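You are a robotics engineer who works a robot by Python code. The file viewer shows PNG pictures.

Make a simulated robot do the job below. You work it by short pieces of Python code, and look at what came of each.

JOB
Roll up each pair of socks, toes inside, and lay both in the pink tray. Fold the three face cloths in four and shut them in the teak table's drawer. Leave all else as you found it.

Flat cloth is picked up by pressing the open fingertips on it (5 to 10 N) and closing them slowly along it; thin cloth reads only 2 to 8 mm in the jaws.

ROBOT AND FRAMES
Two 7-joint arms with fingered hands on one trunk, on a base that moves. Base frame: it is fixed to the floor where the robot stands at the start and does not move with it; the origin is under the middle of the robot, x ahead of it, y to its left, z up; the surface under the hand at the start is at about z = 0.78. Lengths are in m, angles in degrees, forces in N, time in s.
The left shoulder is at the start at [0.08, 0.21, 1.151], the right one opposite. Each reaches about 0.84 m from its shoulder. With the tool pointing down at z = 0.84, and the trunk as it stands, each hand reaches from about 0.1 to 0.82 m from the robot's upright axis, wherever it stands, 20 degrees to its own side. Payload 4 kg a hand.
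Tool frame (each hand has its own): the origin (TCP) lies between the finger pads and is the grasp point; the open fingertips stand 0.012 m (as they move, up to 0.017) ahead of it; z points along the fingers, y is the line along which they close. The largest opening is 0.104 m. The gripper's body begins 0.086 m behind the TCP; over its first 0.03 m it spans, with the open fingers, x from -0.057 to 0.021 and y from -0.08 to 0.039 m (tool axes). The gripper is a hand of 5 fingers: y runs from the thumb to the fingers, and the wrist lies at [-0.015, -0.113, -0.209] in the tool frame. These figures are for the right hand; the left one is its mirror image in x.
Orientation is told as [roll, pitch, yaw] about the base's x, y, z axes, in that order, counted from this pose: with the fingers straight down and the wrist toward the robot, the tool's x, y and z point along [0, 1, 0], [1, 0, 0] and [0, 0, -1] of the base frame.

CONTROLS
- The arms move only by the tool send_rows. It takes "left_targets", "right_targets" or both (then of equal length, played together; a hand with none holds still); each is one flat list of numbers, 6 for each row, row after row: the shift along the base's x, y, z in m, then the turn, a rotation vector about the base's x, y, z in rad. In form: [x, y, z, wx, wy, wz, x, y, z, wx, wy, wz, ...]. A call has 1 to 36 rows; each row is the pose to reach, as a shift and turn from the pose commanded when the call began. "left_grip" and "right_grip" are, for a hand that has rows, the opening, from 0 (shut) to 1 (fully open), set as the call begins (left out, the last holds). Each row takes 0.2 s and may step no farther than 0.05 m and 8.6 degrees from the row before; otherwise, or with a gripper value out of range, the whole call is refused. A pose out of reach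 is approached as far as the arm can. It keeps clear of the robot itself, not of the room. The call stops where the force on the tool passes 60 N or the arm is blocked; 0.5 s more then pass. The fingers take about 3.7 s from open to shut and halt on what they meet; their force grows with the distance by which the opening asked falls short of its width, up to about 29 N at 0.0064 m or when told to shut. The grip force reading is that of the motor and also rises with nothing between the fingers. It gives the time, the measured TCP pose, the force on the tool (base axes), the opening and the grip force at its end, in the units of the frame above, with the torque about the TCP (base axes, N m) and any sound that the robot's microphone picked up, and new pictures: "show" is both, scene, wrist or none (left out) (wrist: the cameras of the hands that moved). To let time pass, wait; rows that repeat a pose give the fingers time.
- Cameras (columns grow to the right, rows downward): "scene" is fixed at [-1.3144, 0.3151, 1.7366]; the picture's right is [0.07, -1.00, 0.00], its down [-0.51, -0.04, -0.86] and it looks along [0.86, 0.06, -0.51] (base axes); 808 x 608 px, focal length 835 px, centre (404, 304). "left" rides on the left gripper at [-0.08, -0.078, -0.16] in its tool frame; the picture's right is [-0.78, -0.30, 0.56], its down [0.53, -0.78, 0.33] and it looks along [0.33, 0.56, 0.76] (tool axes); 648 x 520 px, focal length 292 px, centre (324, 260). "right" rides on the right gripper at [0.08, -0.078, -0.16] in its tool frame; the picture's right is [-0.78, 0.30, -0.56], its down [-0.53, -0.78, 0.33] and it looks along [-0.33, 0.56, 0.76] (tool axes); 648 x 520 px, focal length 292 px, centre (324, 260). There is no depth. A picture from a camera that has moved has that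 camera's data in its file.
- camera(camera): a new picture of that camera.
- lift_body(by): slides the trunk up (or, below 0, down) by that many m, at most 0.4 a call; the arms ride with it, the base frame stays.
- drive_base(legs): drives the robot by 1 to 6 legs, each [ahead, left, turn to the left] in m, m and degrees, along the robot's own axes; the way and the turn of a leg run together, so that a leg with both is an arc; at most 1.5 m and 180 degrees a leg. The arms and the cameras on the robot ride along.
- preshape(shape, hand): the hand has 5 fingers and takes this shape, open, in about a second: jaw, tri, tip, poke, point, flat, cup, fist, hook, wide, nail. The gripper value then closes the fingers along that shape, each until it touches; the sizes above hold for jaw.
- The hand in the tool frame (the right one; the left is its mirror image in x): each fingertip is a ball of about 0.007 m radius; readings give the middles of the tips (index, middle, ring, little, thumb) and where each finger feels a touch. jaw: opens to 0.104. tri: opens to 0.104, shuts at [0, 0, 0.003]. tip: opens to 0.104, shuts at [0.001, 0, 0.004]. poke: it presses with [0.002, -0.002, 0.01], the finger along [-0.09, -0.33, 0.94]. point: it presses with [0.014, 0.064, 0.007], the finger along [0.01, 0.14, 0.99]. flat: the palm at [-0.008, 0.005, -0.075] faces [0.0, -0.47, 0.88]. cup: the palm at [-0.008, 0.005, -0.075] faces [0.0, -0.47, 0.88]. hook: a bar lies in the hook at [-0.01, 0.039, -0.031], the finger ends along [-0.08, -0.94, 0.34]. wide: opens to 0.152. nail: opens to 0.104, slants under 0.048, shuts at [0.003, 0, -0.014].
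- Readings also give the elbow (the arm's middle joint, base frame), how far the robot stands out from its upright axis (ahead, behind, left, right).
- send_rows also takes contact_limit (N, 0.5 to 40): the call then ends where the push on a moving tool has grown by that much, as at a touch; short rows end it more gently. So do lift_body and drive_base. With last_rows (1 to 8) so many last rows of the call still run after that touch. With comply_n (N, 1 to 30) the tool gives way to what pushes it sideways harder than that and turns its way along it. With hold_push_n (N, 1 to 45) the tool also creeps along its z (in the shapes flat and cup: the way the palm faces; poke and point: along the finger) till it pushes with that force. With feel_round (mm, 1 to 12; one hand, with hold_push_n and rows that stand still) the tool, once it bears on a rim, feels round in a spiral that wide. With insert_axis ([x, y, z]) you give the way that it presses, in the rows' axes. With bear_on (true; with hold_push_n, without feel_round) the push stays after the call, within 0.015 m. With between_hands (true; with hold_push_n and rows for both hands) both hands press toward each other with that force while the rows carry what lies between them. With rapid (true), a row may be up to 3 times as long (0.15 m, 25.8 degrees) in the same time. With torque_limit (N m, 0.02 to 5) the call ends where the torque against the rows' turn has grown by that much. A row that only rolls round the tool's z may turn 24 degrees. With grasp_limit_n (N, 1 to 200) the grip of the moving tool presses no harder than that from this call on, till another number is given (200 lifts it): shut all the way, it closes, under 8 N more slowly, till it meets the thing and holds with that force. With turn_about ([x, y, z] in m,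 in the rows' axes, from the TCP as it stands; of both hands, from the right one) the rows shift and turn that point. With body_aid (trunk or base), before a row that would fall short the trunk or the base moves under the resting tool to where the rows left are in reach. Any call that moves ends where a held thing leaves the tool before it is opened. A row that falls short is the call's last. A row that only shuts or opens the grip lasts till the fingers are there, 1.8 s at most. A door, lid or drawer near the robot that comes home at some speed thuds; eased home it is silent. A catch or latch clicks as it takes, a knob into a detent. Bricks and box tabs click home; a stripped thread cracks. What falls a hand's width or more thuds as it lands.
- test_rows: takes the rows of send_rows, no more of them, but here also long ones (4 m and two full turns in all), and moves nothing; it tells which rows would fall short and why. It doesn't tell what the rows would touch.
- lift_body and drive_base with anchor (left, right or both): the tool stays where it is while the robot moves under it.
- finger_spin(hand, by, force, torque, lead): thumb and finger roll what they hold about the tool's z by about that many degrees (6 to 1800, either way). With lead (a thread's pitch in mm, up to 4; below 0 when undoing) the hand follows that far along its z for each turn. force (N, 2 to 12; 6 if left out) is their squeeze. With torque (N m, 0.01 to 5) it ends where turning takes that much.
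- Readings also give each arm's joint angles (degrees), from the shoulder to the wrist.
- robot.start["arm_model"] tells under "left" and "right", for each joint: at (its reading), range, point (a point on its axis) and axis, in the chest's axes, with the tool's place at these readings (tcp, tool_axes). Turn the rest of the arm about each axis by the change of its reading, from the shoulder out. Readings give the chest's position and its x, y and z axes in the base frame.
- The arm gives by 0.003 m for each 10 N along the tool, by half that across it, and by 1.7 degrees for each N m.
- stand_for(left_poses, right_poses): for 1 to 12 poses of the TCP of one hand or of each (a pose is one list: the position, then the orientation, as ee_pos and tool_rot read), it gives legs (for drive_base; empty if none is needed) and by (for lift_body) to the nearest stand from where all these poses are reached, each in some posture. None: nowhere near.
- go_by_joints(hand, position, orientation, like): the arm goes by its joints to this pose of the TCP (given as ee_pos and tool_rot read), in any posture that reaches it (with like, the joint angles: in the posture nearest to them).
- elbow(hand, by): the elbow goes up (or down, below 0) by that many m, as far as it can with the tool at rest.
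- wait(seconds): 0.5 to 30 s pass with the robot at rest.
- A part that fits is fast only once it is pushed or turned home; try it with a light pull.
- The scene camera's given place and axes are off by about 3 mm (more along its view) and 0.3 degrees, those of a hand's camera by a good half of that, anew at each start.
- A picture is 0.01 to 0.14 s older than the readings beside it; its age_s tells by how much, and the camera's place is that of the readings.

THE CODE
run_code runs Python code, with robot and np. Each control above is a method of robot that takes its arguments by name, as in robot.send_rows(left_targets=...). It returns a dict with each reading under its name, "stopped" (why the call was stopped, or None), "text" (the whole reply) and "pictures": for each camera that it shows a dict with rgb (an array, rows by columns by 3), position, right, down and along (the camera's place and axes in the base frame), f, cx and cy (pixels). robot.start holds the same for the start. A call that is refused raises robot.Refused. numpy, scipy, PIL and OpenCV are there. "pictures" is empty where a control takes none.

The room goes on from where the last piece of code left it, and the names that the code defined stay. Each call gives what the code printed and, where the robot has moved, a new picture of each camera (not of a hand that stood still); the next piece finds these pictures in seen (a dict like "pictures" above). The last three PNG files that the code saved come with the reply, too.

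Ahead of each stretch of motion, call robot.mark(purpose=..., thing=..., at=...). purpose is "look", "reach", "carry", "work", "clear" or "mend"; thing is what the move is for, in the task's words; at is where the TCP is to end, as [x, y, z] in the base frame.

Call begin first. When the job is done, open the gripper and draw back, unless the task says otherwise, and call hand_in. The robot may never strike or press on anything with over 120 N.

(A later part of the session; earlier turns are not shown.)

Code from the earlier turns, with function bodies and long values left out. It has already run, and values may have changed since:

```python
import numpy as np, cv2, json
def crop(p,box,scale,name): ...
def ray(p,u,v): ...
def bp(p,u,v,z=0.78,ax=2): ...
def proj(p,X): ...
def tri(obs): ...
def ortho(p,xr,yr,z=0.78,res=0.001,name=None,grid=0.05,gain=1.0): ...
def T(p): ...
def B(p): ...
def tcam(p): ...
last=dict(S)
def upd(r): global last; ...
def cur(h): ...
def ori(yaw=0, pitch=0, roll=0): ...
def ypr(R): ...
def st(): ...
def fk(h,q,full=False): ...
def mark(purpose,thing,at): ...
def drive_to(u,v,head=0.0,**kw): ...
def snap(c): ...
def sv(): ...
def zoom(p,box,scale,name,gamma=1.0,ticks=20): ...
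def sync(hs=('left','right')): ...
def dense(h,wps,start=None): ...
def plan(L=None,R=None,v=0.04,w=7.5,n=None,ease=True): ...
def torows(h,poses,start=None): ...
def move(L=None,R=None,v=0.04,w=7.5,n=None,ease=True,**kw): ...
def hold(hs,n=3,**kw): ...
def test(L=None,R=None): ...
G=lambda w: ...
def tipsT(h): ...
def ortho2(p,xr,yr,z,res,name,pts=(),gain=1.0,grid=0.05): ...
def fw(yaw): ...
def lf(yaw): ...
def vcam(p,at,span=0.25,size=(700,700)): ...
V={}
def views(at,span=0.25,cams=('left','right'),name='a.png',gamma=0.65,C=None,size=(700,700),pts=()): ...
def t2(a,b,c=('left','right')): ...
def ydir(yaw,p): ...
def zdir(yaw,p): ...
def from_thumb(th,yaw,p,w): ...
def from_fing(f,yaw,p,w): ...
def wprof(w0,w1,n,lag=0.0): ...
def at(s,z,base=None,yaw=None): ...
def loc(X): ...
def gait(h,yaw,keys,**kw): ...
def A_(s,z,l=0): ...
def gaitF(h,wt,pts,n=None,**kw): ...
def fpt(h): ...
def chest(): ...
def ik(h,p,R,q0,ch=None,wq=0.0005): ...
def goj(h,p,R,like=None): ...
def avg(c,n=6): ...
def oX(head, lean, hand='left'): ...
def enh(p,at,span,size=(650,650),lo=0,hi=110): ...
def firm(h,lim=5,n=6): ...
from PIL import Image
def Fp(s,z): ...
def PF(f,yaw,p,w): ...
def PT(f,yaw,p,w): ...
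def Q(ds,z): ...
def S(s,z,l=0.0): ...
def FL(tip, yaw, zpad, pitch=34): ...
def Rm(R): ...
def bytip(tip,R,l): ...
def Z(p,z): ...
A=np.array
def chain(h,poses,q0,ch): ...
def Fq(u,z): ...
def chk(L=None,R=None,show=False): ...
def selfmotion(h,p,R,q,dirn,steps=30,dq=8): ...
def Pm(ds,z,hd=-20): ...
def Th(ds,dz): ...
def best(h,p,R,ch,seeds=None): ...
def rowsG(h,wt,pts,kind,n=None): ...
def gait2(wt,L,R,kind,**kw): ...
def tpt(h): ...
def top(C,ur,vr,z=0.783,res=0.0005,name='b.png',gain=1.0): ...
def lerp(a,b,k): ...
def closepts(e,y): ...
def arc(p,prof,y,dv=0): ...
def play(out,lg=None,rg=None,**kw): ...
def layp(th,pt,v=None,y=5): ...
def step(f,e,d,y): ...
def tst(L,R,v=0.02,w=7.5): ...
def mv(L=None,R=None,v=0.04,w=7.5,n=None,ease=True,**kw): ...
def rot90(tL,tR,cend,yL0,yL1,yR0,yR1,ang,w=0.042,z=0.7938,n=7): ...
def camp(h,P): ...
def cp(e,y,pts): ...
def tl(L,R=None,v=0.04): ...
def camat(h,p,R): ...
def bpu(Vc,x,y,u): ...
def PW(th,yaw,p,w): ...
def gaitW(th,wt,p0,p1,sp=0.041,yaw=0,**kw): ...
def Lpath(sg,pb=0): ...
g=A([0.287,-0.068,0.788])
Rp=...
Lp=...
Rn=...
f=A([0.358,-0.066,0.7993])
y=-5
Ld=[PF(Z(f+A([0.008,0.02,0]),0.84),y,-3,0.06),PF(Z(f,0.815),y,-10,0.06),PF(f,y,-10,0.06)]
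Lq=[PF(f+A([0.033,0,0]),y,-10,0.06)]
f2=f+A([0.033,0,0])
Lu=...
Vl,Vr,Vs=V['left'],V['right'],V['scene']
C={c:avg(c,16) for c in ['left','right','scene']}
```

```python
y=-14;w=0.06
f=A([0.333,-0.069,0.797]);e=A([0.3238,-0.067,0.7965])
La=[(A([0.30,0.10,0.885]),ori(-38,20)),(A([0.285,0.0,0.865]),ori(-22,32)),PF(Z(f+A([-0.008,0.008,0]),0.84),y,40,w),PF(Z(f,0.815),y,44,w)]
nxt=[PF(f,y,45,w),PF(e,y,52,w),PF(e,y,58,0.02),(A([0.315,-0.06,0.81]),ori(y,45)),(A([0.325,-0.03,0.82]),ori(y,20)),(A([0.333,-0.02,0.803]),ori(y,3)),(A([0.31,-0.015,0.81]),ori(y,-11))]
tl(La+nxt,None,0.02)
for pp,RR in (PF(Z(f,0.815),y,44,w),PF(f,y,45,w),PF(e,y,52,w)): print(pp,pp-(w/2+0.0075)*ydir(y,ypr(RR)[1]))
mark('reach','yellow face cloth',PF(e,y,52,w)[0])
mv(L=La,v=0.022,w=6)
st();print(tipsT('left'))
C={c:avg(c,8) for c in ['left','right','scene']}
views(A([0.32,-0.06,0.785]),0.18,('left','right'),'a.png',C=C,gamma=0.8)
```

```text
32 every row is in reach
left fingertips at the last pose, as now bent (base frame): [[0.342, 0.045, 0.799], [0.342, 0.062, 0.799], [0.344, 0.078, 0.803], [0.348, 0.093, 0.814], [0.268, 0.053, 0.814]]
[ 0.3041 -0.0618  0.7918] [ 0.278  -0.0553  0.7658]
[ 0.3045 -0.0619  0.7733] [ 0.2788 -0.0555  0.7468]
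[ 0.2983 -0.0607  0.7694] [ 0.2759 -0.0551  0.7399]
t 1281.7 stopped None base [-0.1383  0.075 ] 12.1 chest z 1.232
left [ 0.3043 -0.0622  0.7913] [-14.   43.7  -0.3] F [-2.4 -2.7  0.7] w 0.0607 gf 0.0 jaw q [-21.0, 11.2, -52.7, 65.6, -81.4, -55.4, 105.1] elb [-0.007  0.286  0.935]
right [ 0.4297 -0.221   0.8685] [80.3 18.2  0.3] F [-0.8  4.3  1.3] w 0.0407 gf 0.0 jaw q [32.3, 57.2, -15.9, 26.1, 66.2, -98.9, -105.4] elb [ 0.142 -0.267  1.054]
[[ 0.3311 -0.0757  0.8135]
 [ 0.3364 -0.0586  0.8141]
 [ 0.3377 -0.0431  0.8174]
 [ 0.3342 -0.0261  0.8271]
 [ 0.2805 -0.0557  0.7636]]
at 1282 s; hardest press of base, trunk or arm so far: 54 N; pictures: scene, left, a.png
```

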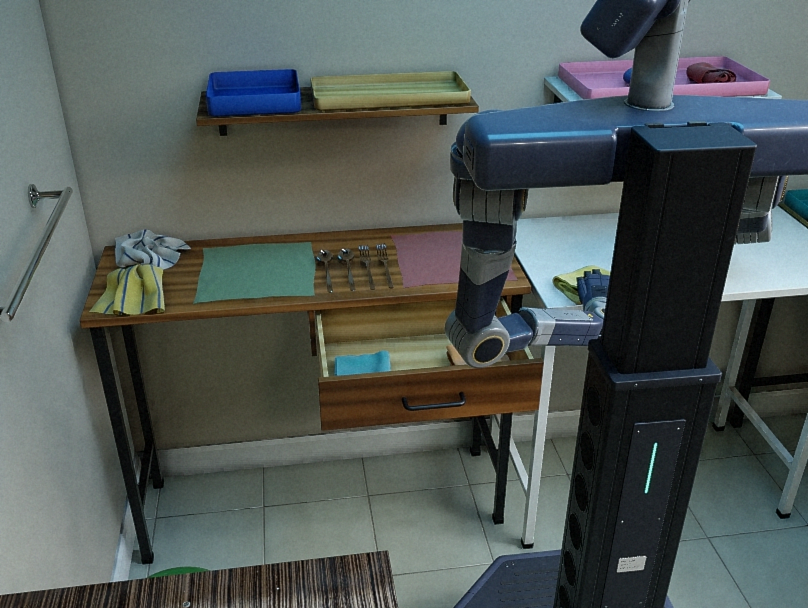

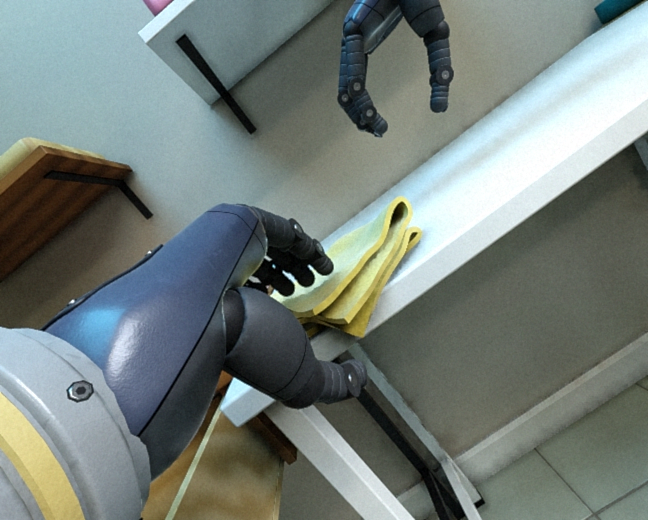

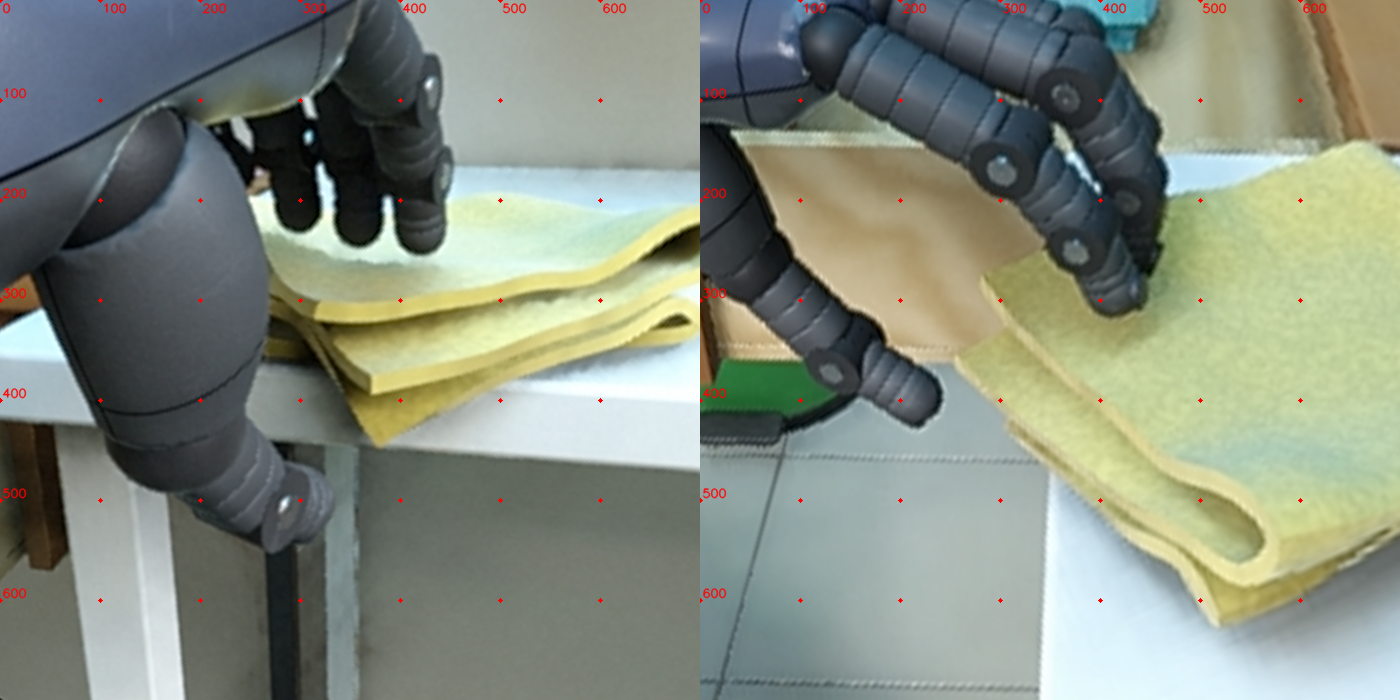

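```python
print(st())
C={c:avg(c,3) for c in ['scene','left','right']}
import inspect
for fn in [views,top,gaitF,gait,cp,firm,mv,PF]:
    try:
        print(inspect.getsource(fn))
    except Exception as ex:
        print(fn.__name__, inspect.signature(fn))
V=views(A([0.34,-0.06,0.79]),0.16,['left','right','scene'],'v0',C=C)
print(y,w,f,e)
```

```text
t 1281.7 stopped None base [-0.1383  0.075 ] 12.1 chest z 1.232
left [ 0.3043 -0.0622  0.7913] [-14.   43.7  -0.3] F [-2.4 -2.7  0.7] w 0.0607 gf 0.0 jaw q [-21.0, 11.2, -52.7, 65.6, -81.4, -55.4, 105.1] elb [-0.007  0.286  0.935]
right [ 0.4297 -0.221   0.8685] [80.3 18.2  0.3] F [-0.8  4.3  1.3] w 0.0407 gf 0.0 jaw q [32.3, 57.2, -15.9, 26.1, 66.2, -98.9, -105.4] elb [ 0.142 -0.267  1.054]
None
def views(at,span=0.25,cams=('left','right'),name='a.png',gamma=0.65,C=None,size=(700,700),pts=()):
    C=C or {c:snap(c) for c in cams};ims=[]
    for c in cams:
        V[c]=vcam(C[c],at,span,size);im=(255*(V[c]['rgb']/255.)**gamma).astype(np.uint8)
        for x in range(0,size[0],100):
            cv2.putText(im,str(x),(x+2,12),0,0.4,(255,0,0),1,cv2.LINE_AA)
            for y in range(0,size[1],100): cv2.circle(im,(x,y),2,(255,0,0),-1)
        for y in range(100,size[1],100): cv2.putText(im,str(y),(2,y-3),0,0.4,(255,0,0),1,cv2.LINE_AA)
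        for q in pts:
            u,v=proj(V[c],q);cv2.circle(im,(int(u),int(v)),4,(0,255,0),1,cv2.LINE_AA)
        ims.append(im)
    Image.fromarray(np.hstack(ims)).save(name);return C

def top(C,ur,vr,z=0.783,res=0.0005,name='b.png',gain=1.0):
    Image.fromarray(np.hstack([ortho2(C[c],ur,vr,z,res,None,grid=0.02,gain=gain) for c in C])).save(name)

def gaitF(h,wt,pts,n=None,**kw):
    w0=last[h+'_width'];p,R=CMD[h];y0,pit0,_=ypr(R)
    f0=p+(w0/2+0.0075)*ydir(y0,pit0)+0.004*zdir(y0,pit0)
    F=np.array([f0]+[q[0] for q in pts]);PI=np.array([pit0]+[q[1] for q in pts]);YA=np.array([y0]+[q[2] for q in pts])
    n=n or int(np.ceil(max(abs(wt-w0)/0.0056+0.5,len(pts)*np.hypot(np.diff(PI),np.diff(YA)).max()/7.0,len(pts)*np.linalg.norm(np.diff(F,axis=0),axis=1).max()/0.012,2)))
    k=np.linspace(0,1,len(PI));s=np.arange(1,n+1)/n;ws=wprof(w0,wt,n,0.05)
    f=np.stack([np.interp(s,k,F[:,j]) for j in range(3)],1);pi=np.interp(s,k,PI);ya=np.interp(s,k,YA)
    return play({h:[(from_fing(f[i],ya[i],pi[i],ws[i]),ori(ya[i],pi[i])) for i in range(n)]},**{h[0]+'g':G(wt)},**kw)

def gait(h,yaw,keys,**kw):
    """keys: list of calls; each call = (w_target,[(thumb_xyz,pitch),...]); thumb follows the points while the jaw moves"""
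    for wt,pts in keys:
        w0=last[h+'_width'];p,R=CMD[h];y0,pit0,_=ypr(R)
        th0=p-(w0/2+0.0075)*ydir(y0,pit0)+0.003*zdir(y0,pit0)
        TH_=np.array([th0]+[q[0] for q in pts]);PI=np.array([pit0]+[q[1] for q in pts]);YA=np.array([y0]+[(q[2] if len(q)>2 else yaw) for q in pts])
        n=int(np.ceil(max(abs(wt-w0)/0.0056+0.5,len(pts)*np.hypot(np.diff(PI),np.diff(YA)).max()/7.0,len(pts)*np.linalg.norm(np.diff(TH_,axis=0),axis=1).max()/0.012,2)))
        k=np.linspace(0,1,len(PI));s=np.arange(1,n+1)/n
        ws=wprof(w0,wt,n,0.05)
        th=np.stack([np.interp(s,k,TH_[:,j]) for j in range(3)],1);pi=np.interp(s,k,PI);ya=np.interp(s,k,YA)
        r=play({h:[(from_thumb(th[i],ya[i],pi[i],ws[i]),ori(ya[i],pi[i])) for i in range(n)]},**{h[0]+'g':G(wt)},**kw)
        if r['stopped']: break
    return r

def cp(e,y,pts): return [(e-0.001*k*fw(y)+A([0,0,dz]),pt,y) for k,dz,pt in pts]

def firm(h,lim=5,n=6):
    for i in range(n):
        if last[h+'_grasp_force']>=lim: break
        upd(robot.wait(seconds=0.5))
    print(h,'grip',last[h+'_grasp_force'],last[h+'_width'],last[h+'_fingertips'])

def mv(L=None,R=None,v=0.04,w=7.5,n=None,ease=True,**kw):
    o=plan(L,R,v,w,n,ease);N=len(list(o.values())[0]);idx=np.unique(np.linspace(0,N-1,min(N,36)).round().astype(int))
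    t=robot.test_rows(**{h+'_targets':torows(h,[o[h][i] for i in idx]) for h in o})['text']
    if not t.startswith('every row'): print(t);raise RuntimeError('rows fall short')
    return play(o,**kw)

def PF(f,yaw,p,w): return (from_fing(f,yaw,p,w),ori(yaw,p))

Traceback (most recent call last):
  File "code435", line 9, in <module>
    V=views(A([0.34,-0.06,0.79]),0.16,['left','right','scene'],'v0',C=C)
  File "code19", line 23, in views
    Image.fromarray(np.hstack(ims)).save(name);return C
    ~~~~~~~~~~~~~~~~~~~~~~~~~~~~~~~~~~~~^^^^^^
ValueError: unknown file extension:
at 1282 s; hardest press of base, trunk or arm so far: 54 N; pictures: none, as the robot has not moved
```

```python
views(A([0.34,-0.06,0.79]),0.2,['left','right'],'a.png',C=C)
Image.fromarray(C['scene']['rgb'].astype(np.uint8)).resize((1616,1216)).save('b.png')
print(y,w,f,e)
```

```text
-14 0.06 [ 0.333 -0.069  0.797] [ 0.3238 -0.067   0.7965]
at 1282 s; hardest press of base, trunk or arm so far: 54 N; pictures: a.png, b.png
```

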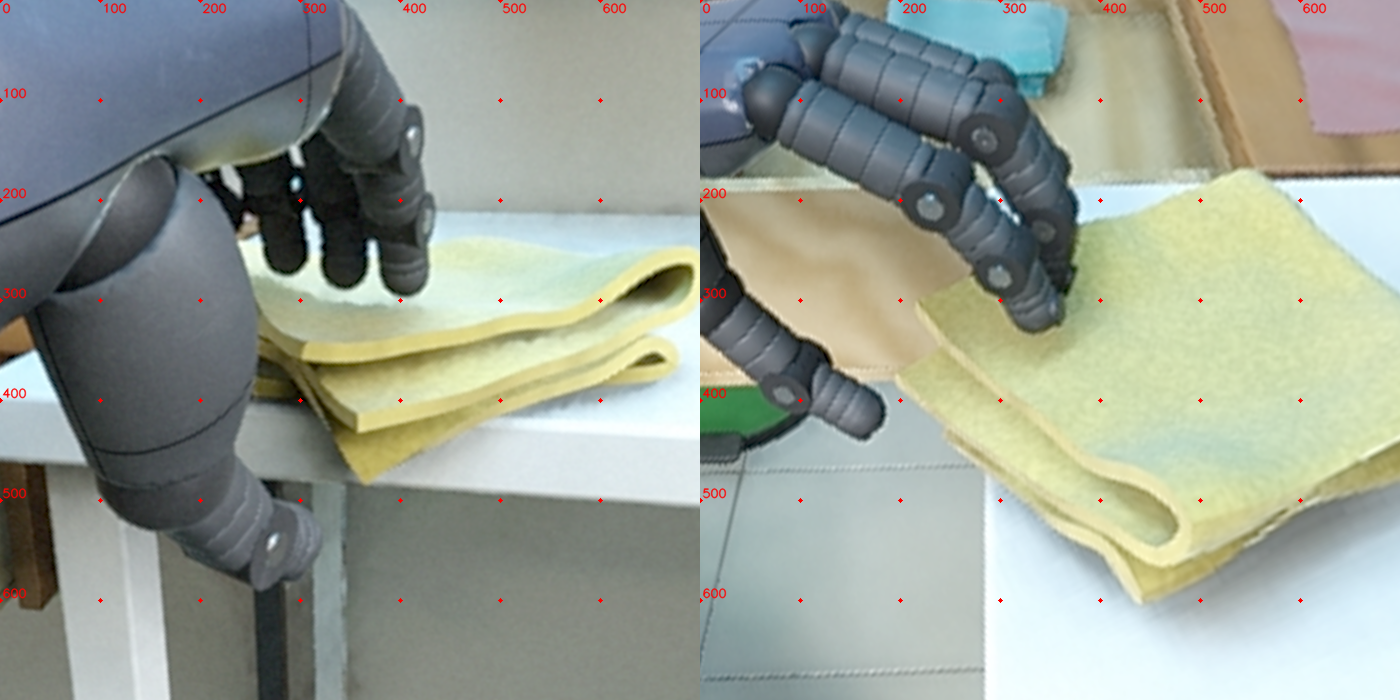

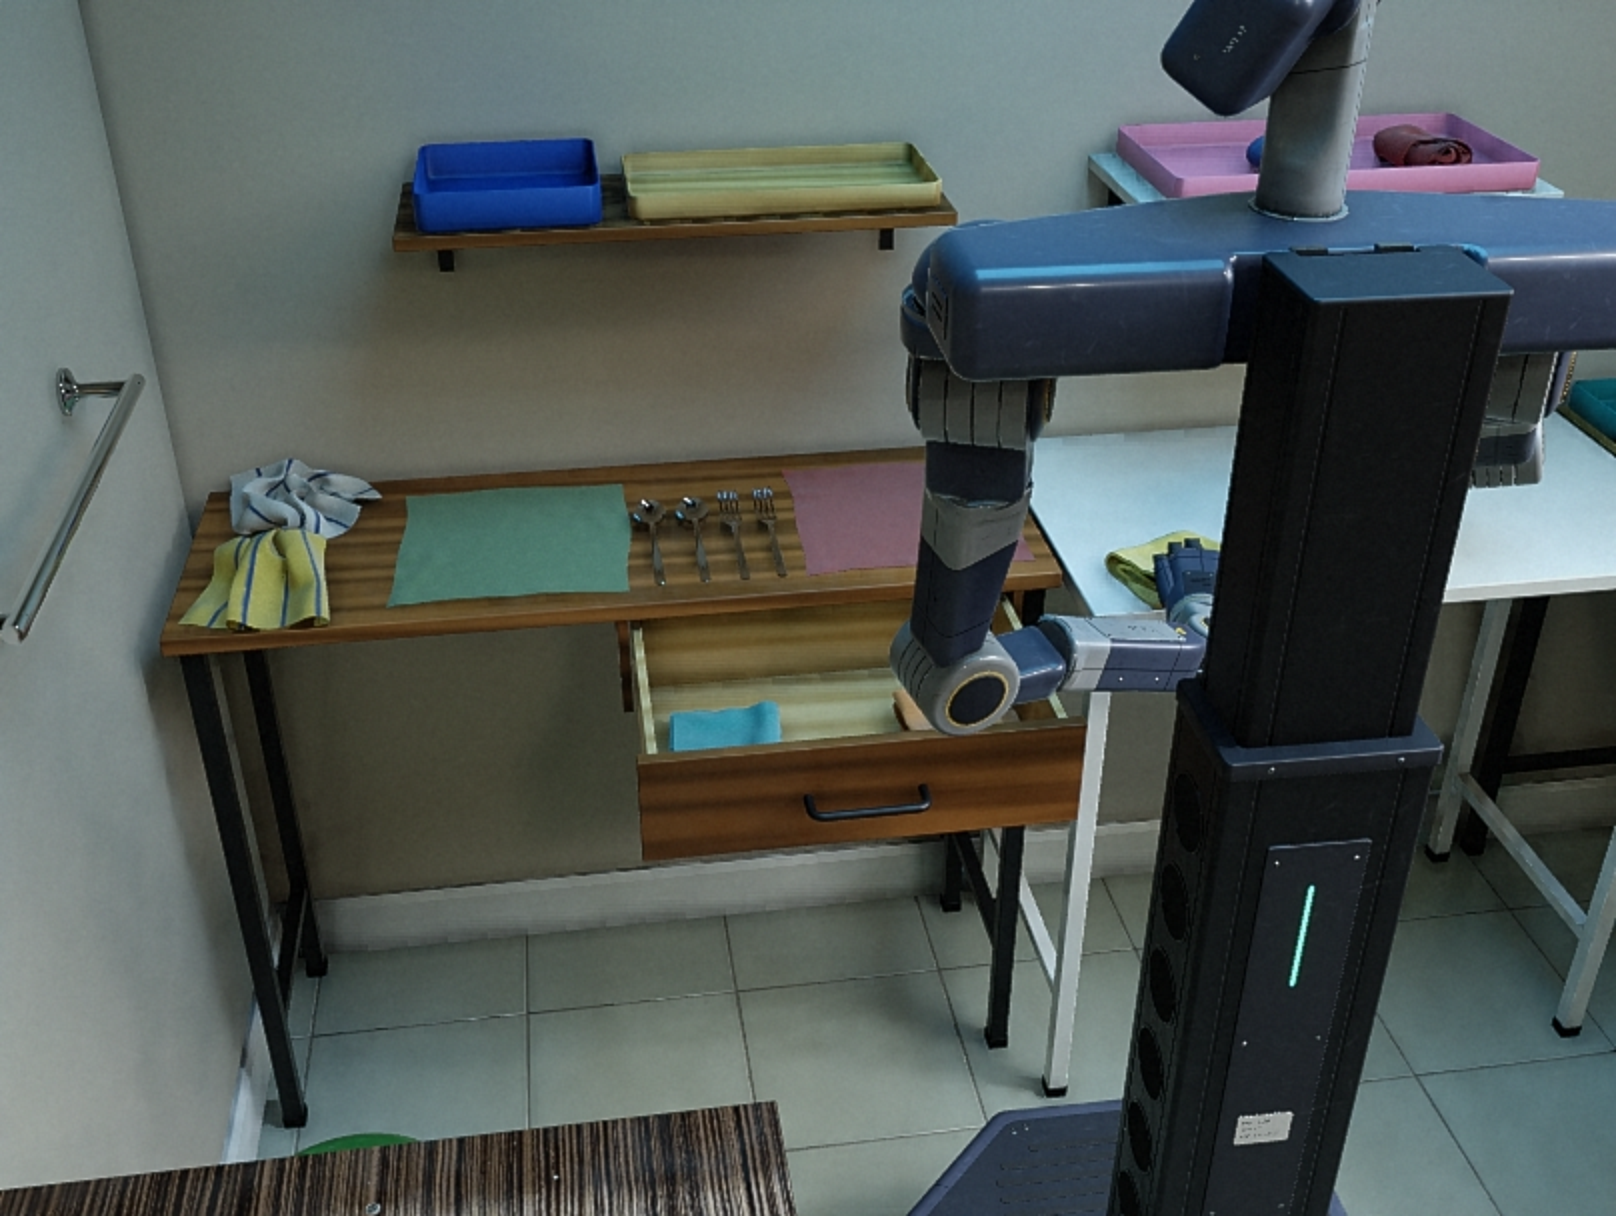

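```python
mark('reach','yellow face cloth, upper corners',from_fing(e,y,52,w))
r=mv(L=[PF(f,y,45,w),PF(e,y,52,w)],v=0.012,w=5)
st();print(tipsT('left'))
C={c:avg(c,3) for c in ['left','right']}
views(A([0.32,-0.06,0.79]),0.14,['left','right'],'a.png',C=C)
```

```text
t 1283.1 stopped None base [-0.1383  0.075 ] 12.1 chest z 1.232
left [ 0.2993 -0.0613  0.7711] [-14.3  52.4   0.1] F [ 0.9 -2.9  4.3] w 0.0609 gf 0.0 jaw q [-26.0, 14.2, -56.3, 52.2, -91.1, -64.7, 122.2] elb [0.008 0.276 0.939]
right [ 0.4297 -0.2211  0.8686] [80.3 18.2  0.3] F [-0.8  4.3  1.2] w 0.0407 gf 0.2 jaw q [32.3, 57.3, -15.9, 26.0, 66.2, -98.8, -105.4] elb [ 0.142 -0.267  1.054]
[[ 0.3236 -0.0737  0.7986]
 [ 0.3282 -0.0576  0.7994]
 [ 0.3285 -0.0413  0.8012]
 [ 0.3237 -0.024   0.8097]
 [ 0.2799 -0.0557  0.74  ]]
at 1283 s; hardest press of base, trunk or arm so far: 54 N; pictures: scene, left, a.png
```

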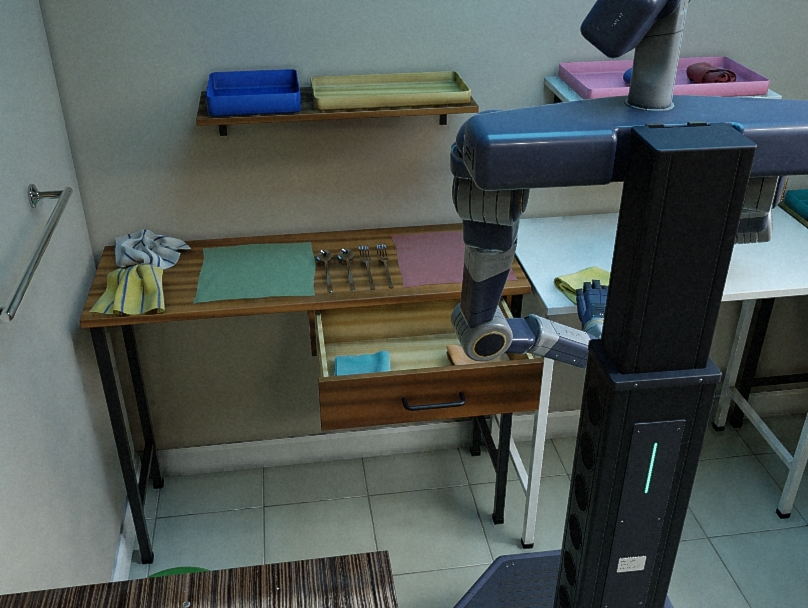

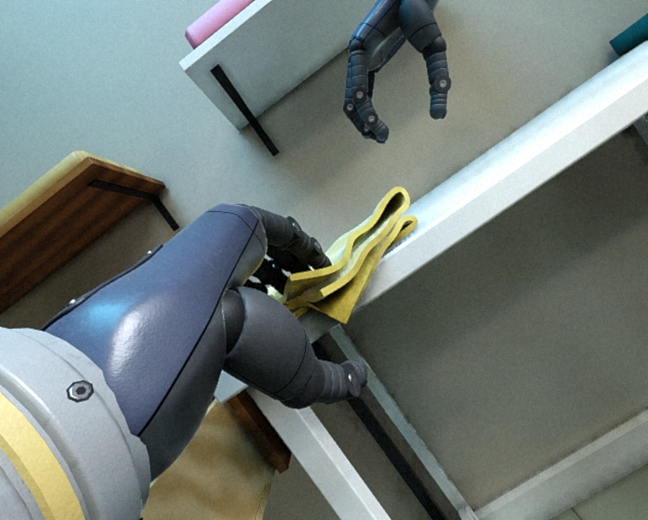

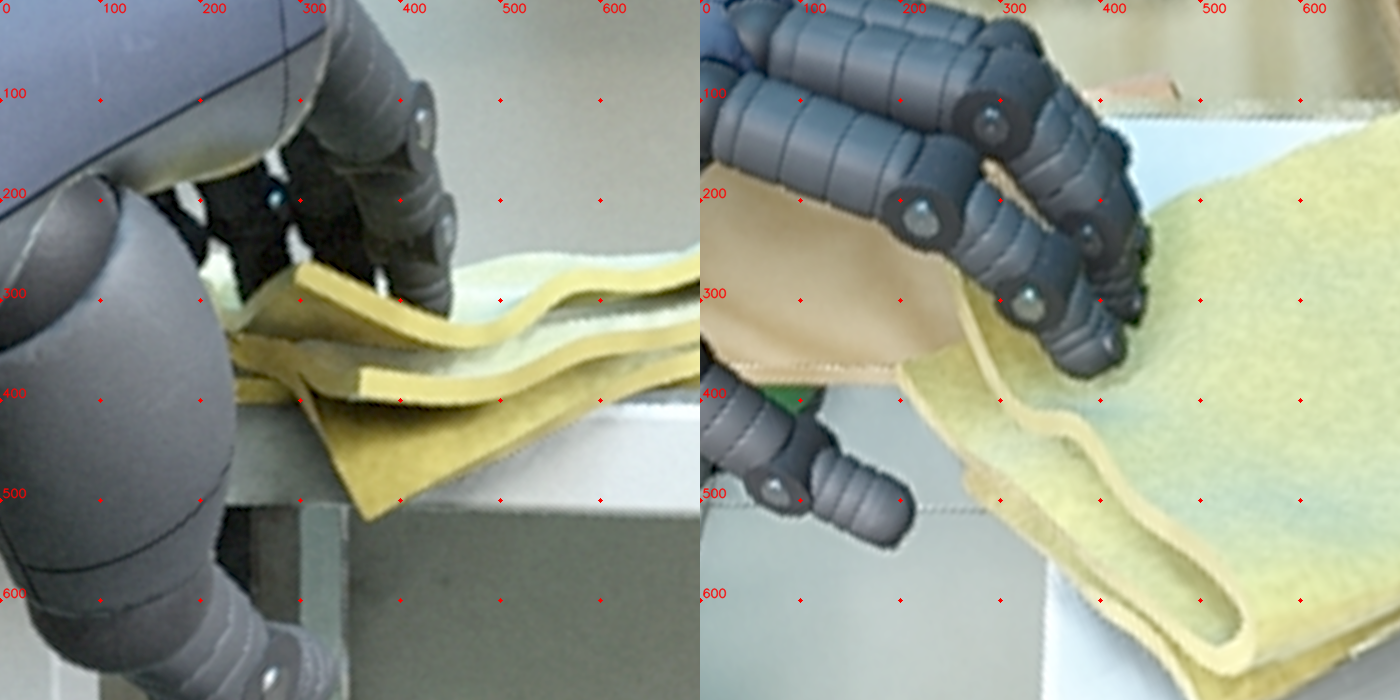

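```python
print('droop',t2((368,520),(265,483)))
print('top inner',t2((360,380),(200,368)))
print('top outer',t2((300,268),(250,270)))
print('thumb',t2((335,670),(190,512)))
for u in [0.29,0.295,0.30,0.305]: print(u,bpu(V['left'],368,520,u))
print(bpu(V['left'],500,415,0.322),bpu(V['left'],500,505,0.322))
```

```text
[ 0.3026 -0.0665  0.7598] err 0.0002
droop [ 0.3026 -0.0665  0.7598]
[ 0.2905 -0.0663  0.7881] err 0.0010
top inner [ 0.2905 -0.0663  0.7881]
[ 0.3    -0.0547  0.8059] err 0.0006
top outer [ 0.3    -0.0547  0.8059]
[ 0.2845 -0.0612  0.741 ] err 0.0036
thumb [ 0.2845 -0.0612  0.741 ]
0.29 [ 0.29   -0.0684  0.7631]
0.295 [ 0.295  -0.0676  0.7618]
0.3 [ 0.3    -0.0668  0.7606]
0.305 [ 0.305  -0.0661  0.7593]
[ 0.322  -0.0898  0.7773] [ 0.322  -0.09    0.7593]
at 1283 s; hardest press of base, trunk or arm so far: 54 N; pictures: none, as the robot has not moved
```

```python
am=robot.start['arm_model']['left']
try:
    print([j['range'] for j in am['joints']])
except Exception as ex:
    print(am.keys() if isinstance(am,dict) else am)
for p in [58,62,66,70]:
    L=[PT(A([0.305,-0.064,0.742]),y,p-3,0.058),PT(A([0.311,-0.0655,0.755]),y,p,0.04),PT(A([0.311,-0.0655,0.775]),y,p-3,0.015)]
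    print(p,tst(L,None,0.012))
```

```text
dict_keys(['at', 'range', 'point', 'axis', 'slides', 'tcp', 'tool_axes'])
6 every row is in reach
58 True
6 every row is in reach
62 True
5 every row is in reach
66 True
5 every row is in reach
70 True
at 1283 s; hardest press of base, trunk or arm so far: 54 N; pictures: scene
```

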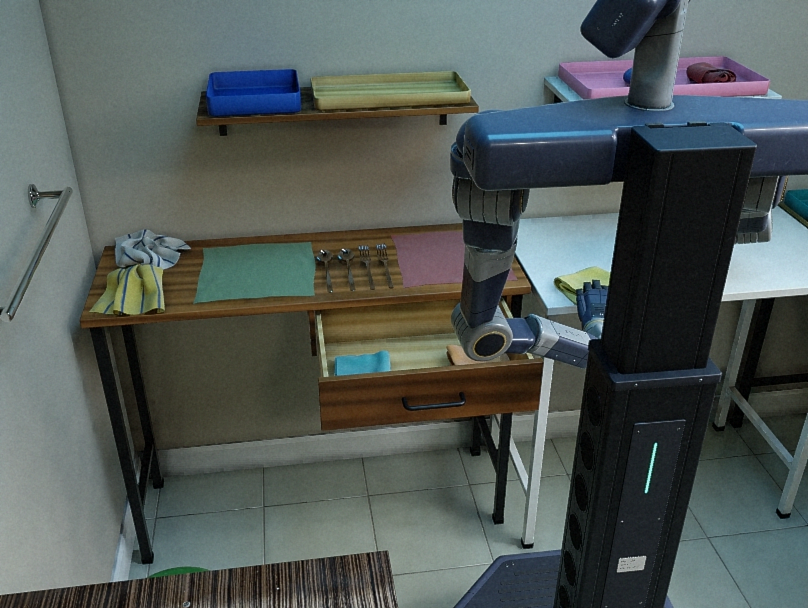

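```python
mark('reach','yellow face cloth, upper corners',from_fing(e,y,55,0.01))
r=gaitF('left',0.03,cp(e,y,[(-1,0,62),(-2.5,0,70),(-2.5,0,70)]),grasp_limit_n=200)
st();print(tipsT('left'))
C={c:avg(c,3) for c in ['left','right']}
views(A([0.315,-0.065,0.78]),0.12,['left','right'],'a.png',C=C)
```

```text
> left_touch: [-, -, -, -, [0.0037, -0.0164, 0.01]] | hardest press of base, trunk or arm so far: 54 N | stops so far: 1
t 1285.0 stopped None base [-0.1383  0.075 ] 12.1 chest z 1.232
left [ 0.314  -0.066   0.7771] [-14.8  69.9   0.5] F [-5.1 -1.4  4.9] w 0.0271 gf 4.0 jaw q [-45.6, 25.7, -56.8, 21.7, -90.9, -84.1, 144.9] elb [0.04  0.213 0.957]
right [ 0.4293 -0.2211  0.8689] [80.3 18.2  0.3] F [-1.   4.1  1.5] w 0.0407 gf 0.1 jaw q [32.3, 57.3, -15.9, 26.1, 66.2, -98.8, -105.4] elb [ 0.142 -0.267  1.054]
[[ 0.3223 -0.0748  0.7962]
 [ 0.3276 -0.0574  0.7983]
 [ 0.3289 -0.0409  0.7973]
 [ 0.321  -0.0239  0.801 ]
 [ 0.3097 -0.0646  0.7616]]
at 1285 s; hardest press of base, trunk or arm so far: 54 N; pictures: scene, left, a.png
```

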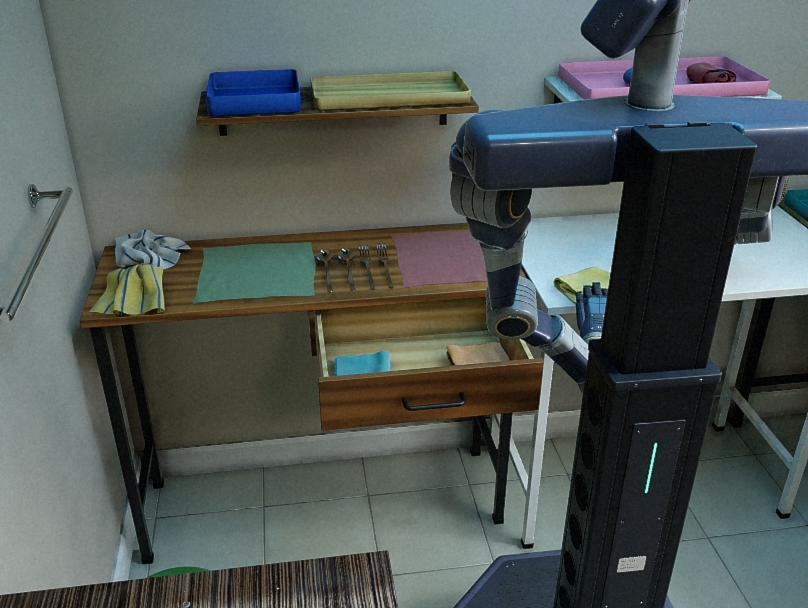

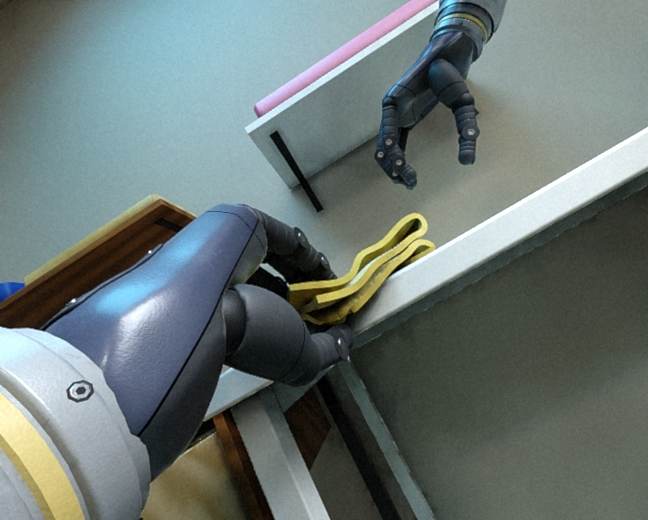

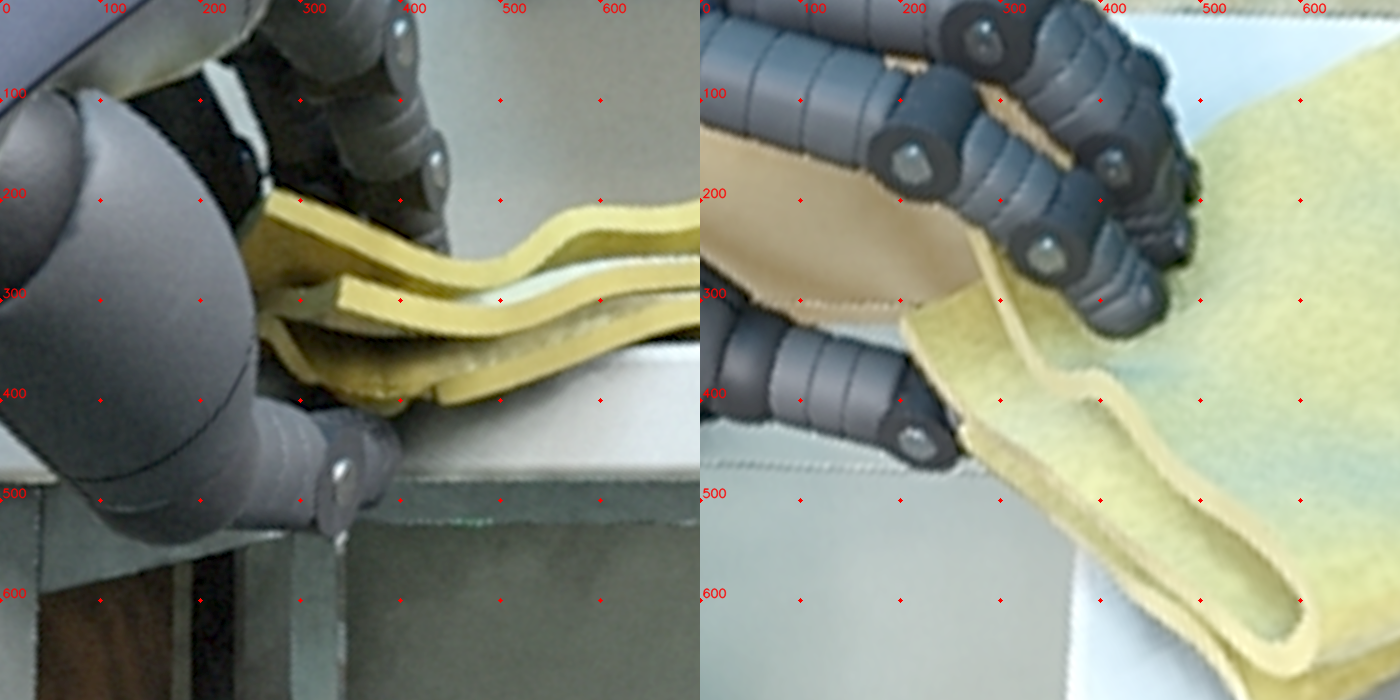

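```python
C={c:avg(c,4) for c in ['left','right']}
views(A([0.312,-0.068,0.772]),0.06,['left','right'],'a.png',C=C,gamma=0.5)
print(last['left_touch'])
```

```text
[None, None, None, None, [0.0037, -0.0164, 0.01]]
at 1285 s; hardest press of base, trunk or arm so far: 54 N; pictures: a.png
```

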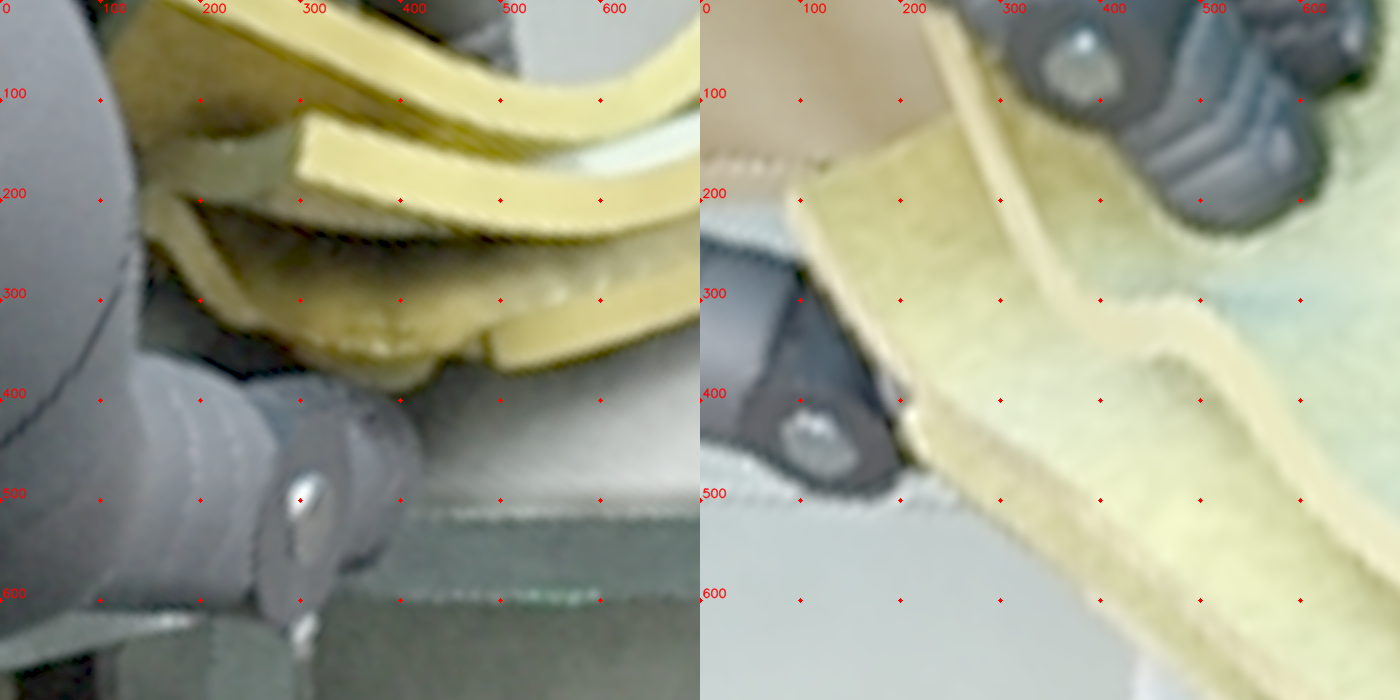

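```python
mark('mend','yellow face cloth, tucked corner',from_fing(e,y,68,0.055))
r=gaitF('left',0.055,cp(e,y,[(-0.5,0.001,66),(0,0.001,64),(0,0.001,66)]),grasp_limit_n=200)
st();print(tipsT('left'))
C={c:avg(c,3) for c in ['left','right']}
views(A([0.312,-0.065,0.772]),0.10,['left','right'],'a.png',C=C,gamma=0.55)
```

```text
t 1286.8 stopped None base [-0.1383  0.075 ] 12.1 chest z 1.232
left [ 0.3065 -0.0633  0.7683] [-14.2  66.1   0.2] F [-2.1 -0.9  4.3] w 0.0556 gf 0.1 jaw q [-41.8, 23.0, -57.3, 28.0, -91.1, -81.2, 141.0] elb [0.036 0.229 0.952]
right [ 0.4297 -0.2209  0.8685] [80.3 18.2  0.3] F [-1.   3.6  1.1] w 0.0407 gf 0.2 jaw q [32.3, 57.2, -15.9, 26.1, 66.2, -98.8, -105.4] elb [ 0.142 -0.267  1.054]
[[ 0.3213 -0.0733  0.7999]
 [ 0.3276 -0.0575  0.7995]
 [ 0.3257 -0.0396  0.8   ]
 [ 0.3209 -0.0229  0.8072]
 [ 0.295  -0.0611  0.7345]]
at 1287 s; hardest press of base, trunk or arm so far: 54 N; pictures: scene, left, a.png
```

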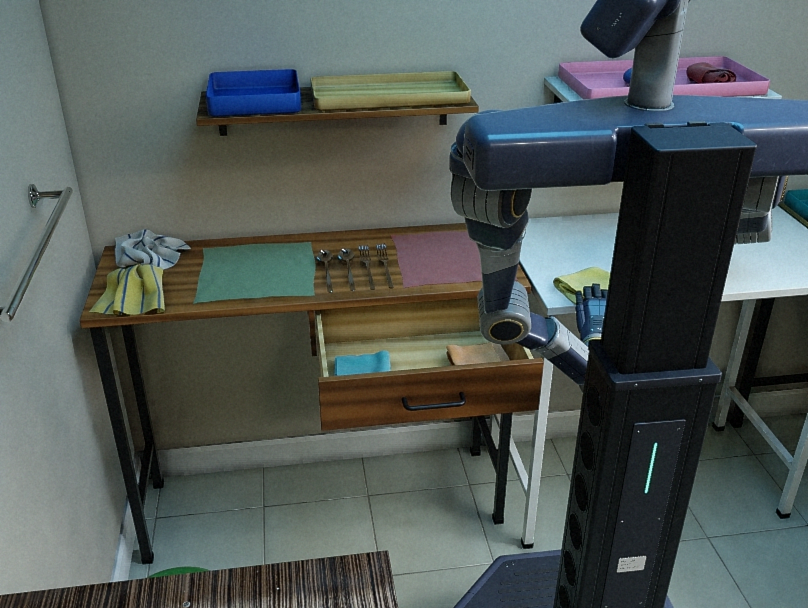

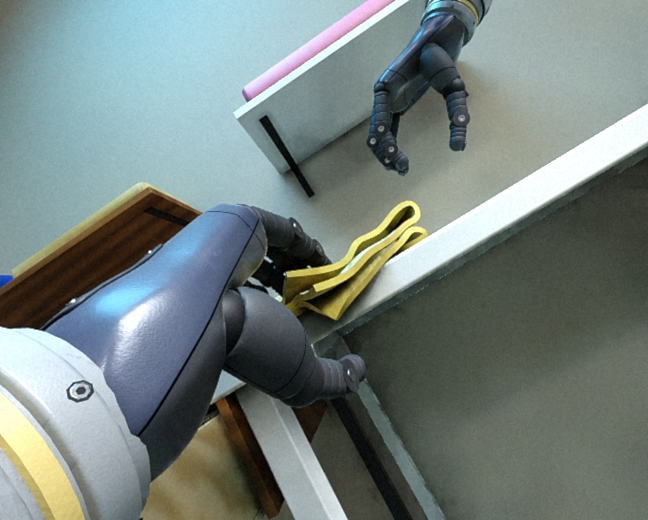

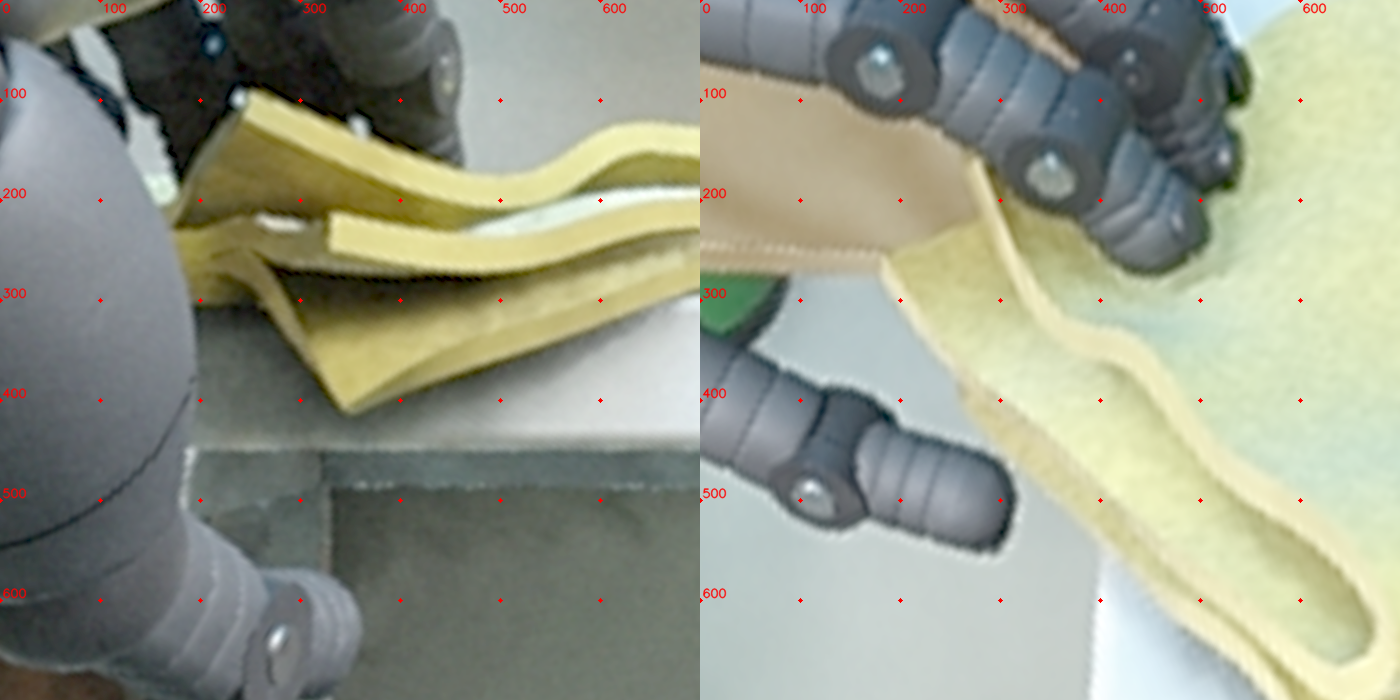

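```python
for u in [0.295,0.30,0.305,0.31,0.315,0.32]:
    p=bpu(V['left'],348,413,u);print(u,p,proj(V['right'],p))
print('hinge R',t2((440,345),(262,392)))
print('top inner',t2((330,232),(186,262)))
print('edge',[bpu(V['left'],600,y_,0.320) for y_ in (345,448)])
print('table edge in right cam',bp(V['right'],400,560,0.779),bp(V['right'],392,690,0.779))
views(A([0.308,-0.068,0.772]),0.05,['left','right'],'b.png',C=C,gamma=0.5);
```

```text
0.295 [ 0.295  -0.0676  0.7629] [231.6554 403.5997]
0.3 [ 0.3    -0.0667  0.763 ] [266.5877 401.3608]
0.305 [ 0.305  -0.0659  0.763 ] [301.4512 399.1264]
0.31 [ 0.31  -0.065  0.763] [336.2463 396.8964]
0.315 [ 0.315  -0.0642  0.763 ] [370.973  394.6707]
0.32 [ 0.32   -0.0634  0.763 ] [405.6317 392.4494]
[ 0.3008 -0.0781  0.773 ] err 0.0013
hinge R [ 0.3008 -0.0781  0.773 ]
[ 0.2893 -0.0658  0.7864] err 0.0007
top inner [ 0.2893 -0.0658  0.7864]
edge [array([ 0.32  , -0.1003,  0.7728]), array([ 0.32  , -0.1001,  0.758 ])]
table edge in right cam [ 0.3219 -0.1136  0.779 ] [ 0.3221 -0.1354  0.779 ]
at 1287 s; hardest press of base, trunk or arm so far: 54 N; pictures: b.png
```

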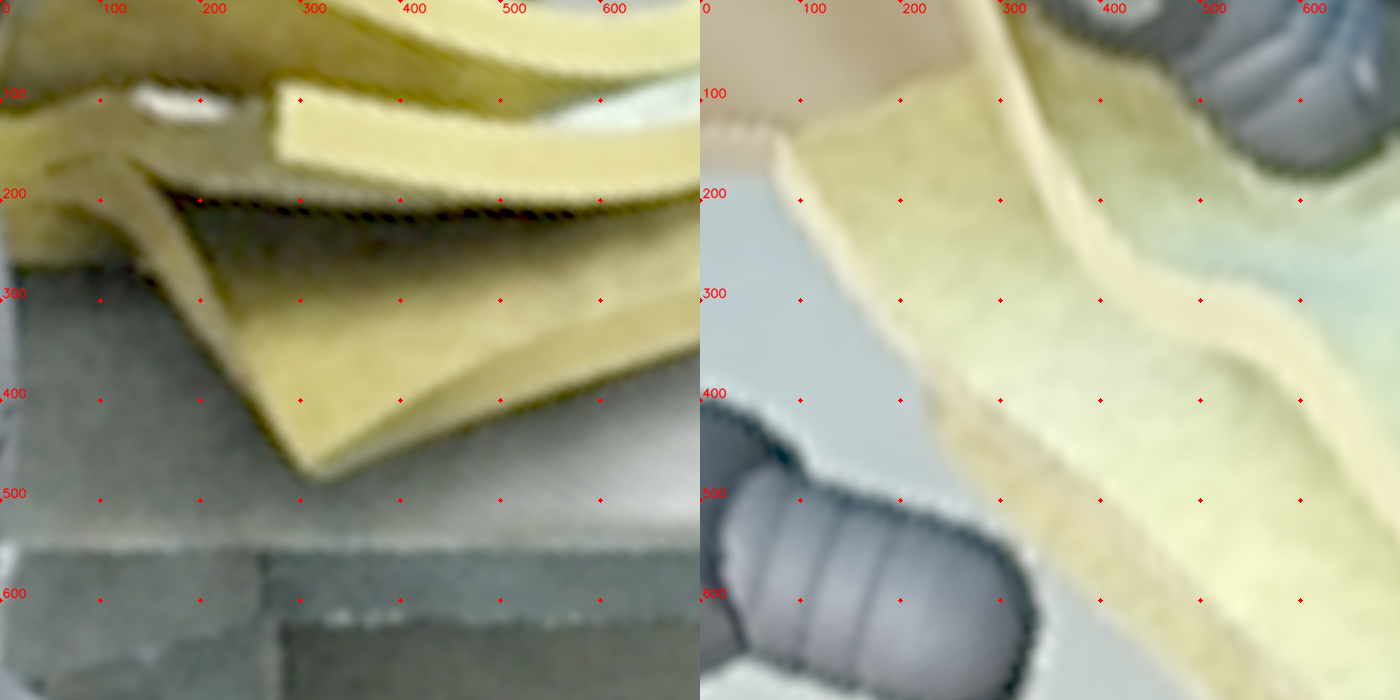

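```python
print(am['range'])
mark('reach','yellow face cloth, upper corners',from_fing(e,y,55,0.01))
e1=e+0.002*fw(y)+A([0,0,0.0015])
ok=tst([PF(e1,y,74,0.045),PF(e1,y,73,0.03)],None,0.012)
if ok:
    mv(L=[PF(e1,y,73,0.055)],v=0.012,w=5)
    r=gaitF('left',0.033,[(e1,73,y),(e1,73,y)],grasp_limit_n=200)
    st();print(tipsT('left'))
    C={c:avg(c,3) for c in ['left','right']}
    views(A([0.31,-0.067,0.772]),0.08,['left','right'],'a.png',C=C,gamma=0.55)
```

```text
[[-107.0, 107.0], [-66.0, 124.0], [-147.0, 147.0], [2.0, 147.0], [-164.0, 164.0], [-115.0, 115.0], [-172.0, 172.0]]
4 every row is in reach
  > left_touch: [-, -, -, -, [0.0014, -0.0152, 0.0074]] | hardest press of base, trunk or arm so far: 54 N | stops so far: 1
t 1289.4 stopped None base [-0.1383  0.075 ] 12.1 chest z 1.232
left [ 0.3145 -0.0659  0.776 ] [-14.3  73.   -0.1] F [-3.6 -2.9  1.4] w 0.0336 gf 0.1 jaw q [-54.3, 29.1, -55.2, 10.2, -86.9, -87.8, 151.6] elb [0.036 0.188 0.964]
right [ 0.4296 -0.2211  0.8687] [80.3 18.2  0.3] F [-1.5  3.   1.7] w 0.0407 gf 0.0 jaw q [32.3, 57.2, -15.9, 26.1, 66.2, -98.8, -105.4] elb [ 0.142 -0.267  1.054]
[[ 0.3227 -0.0747  0.7983]
 [ 0.3276 -0.0583  0.7993]
 [ 0.3287 -0.0411  0.798 ]
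 [ 0.3217 -0.0234  0.8037]
 [ 0.3102 -0.0667  0.7609]]
at 1290 s; hardest press of base, trunk or arm so far: 54 N; pictures: scene, left, a.png
```

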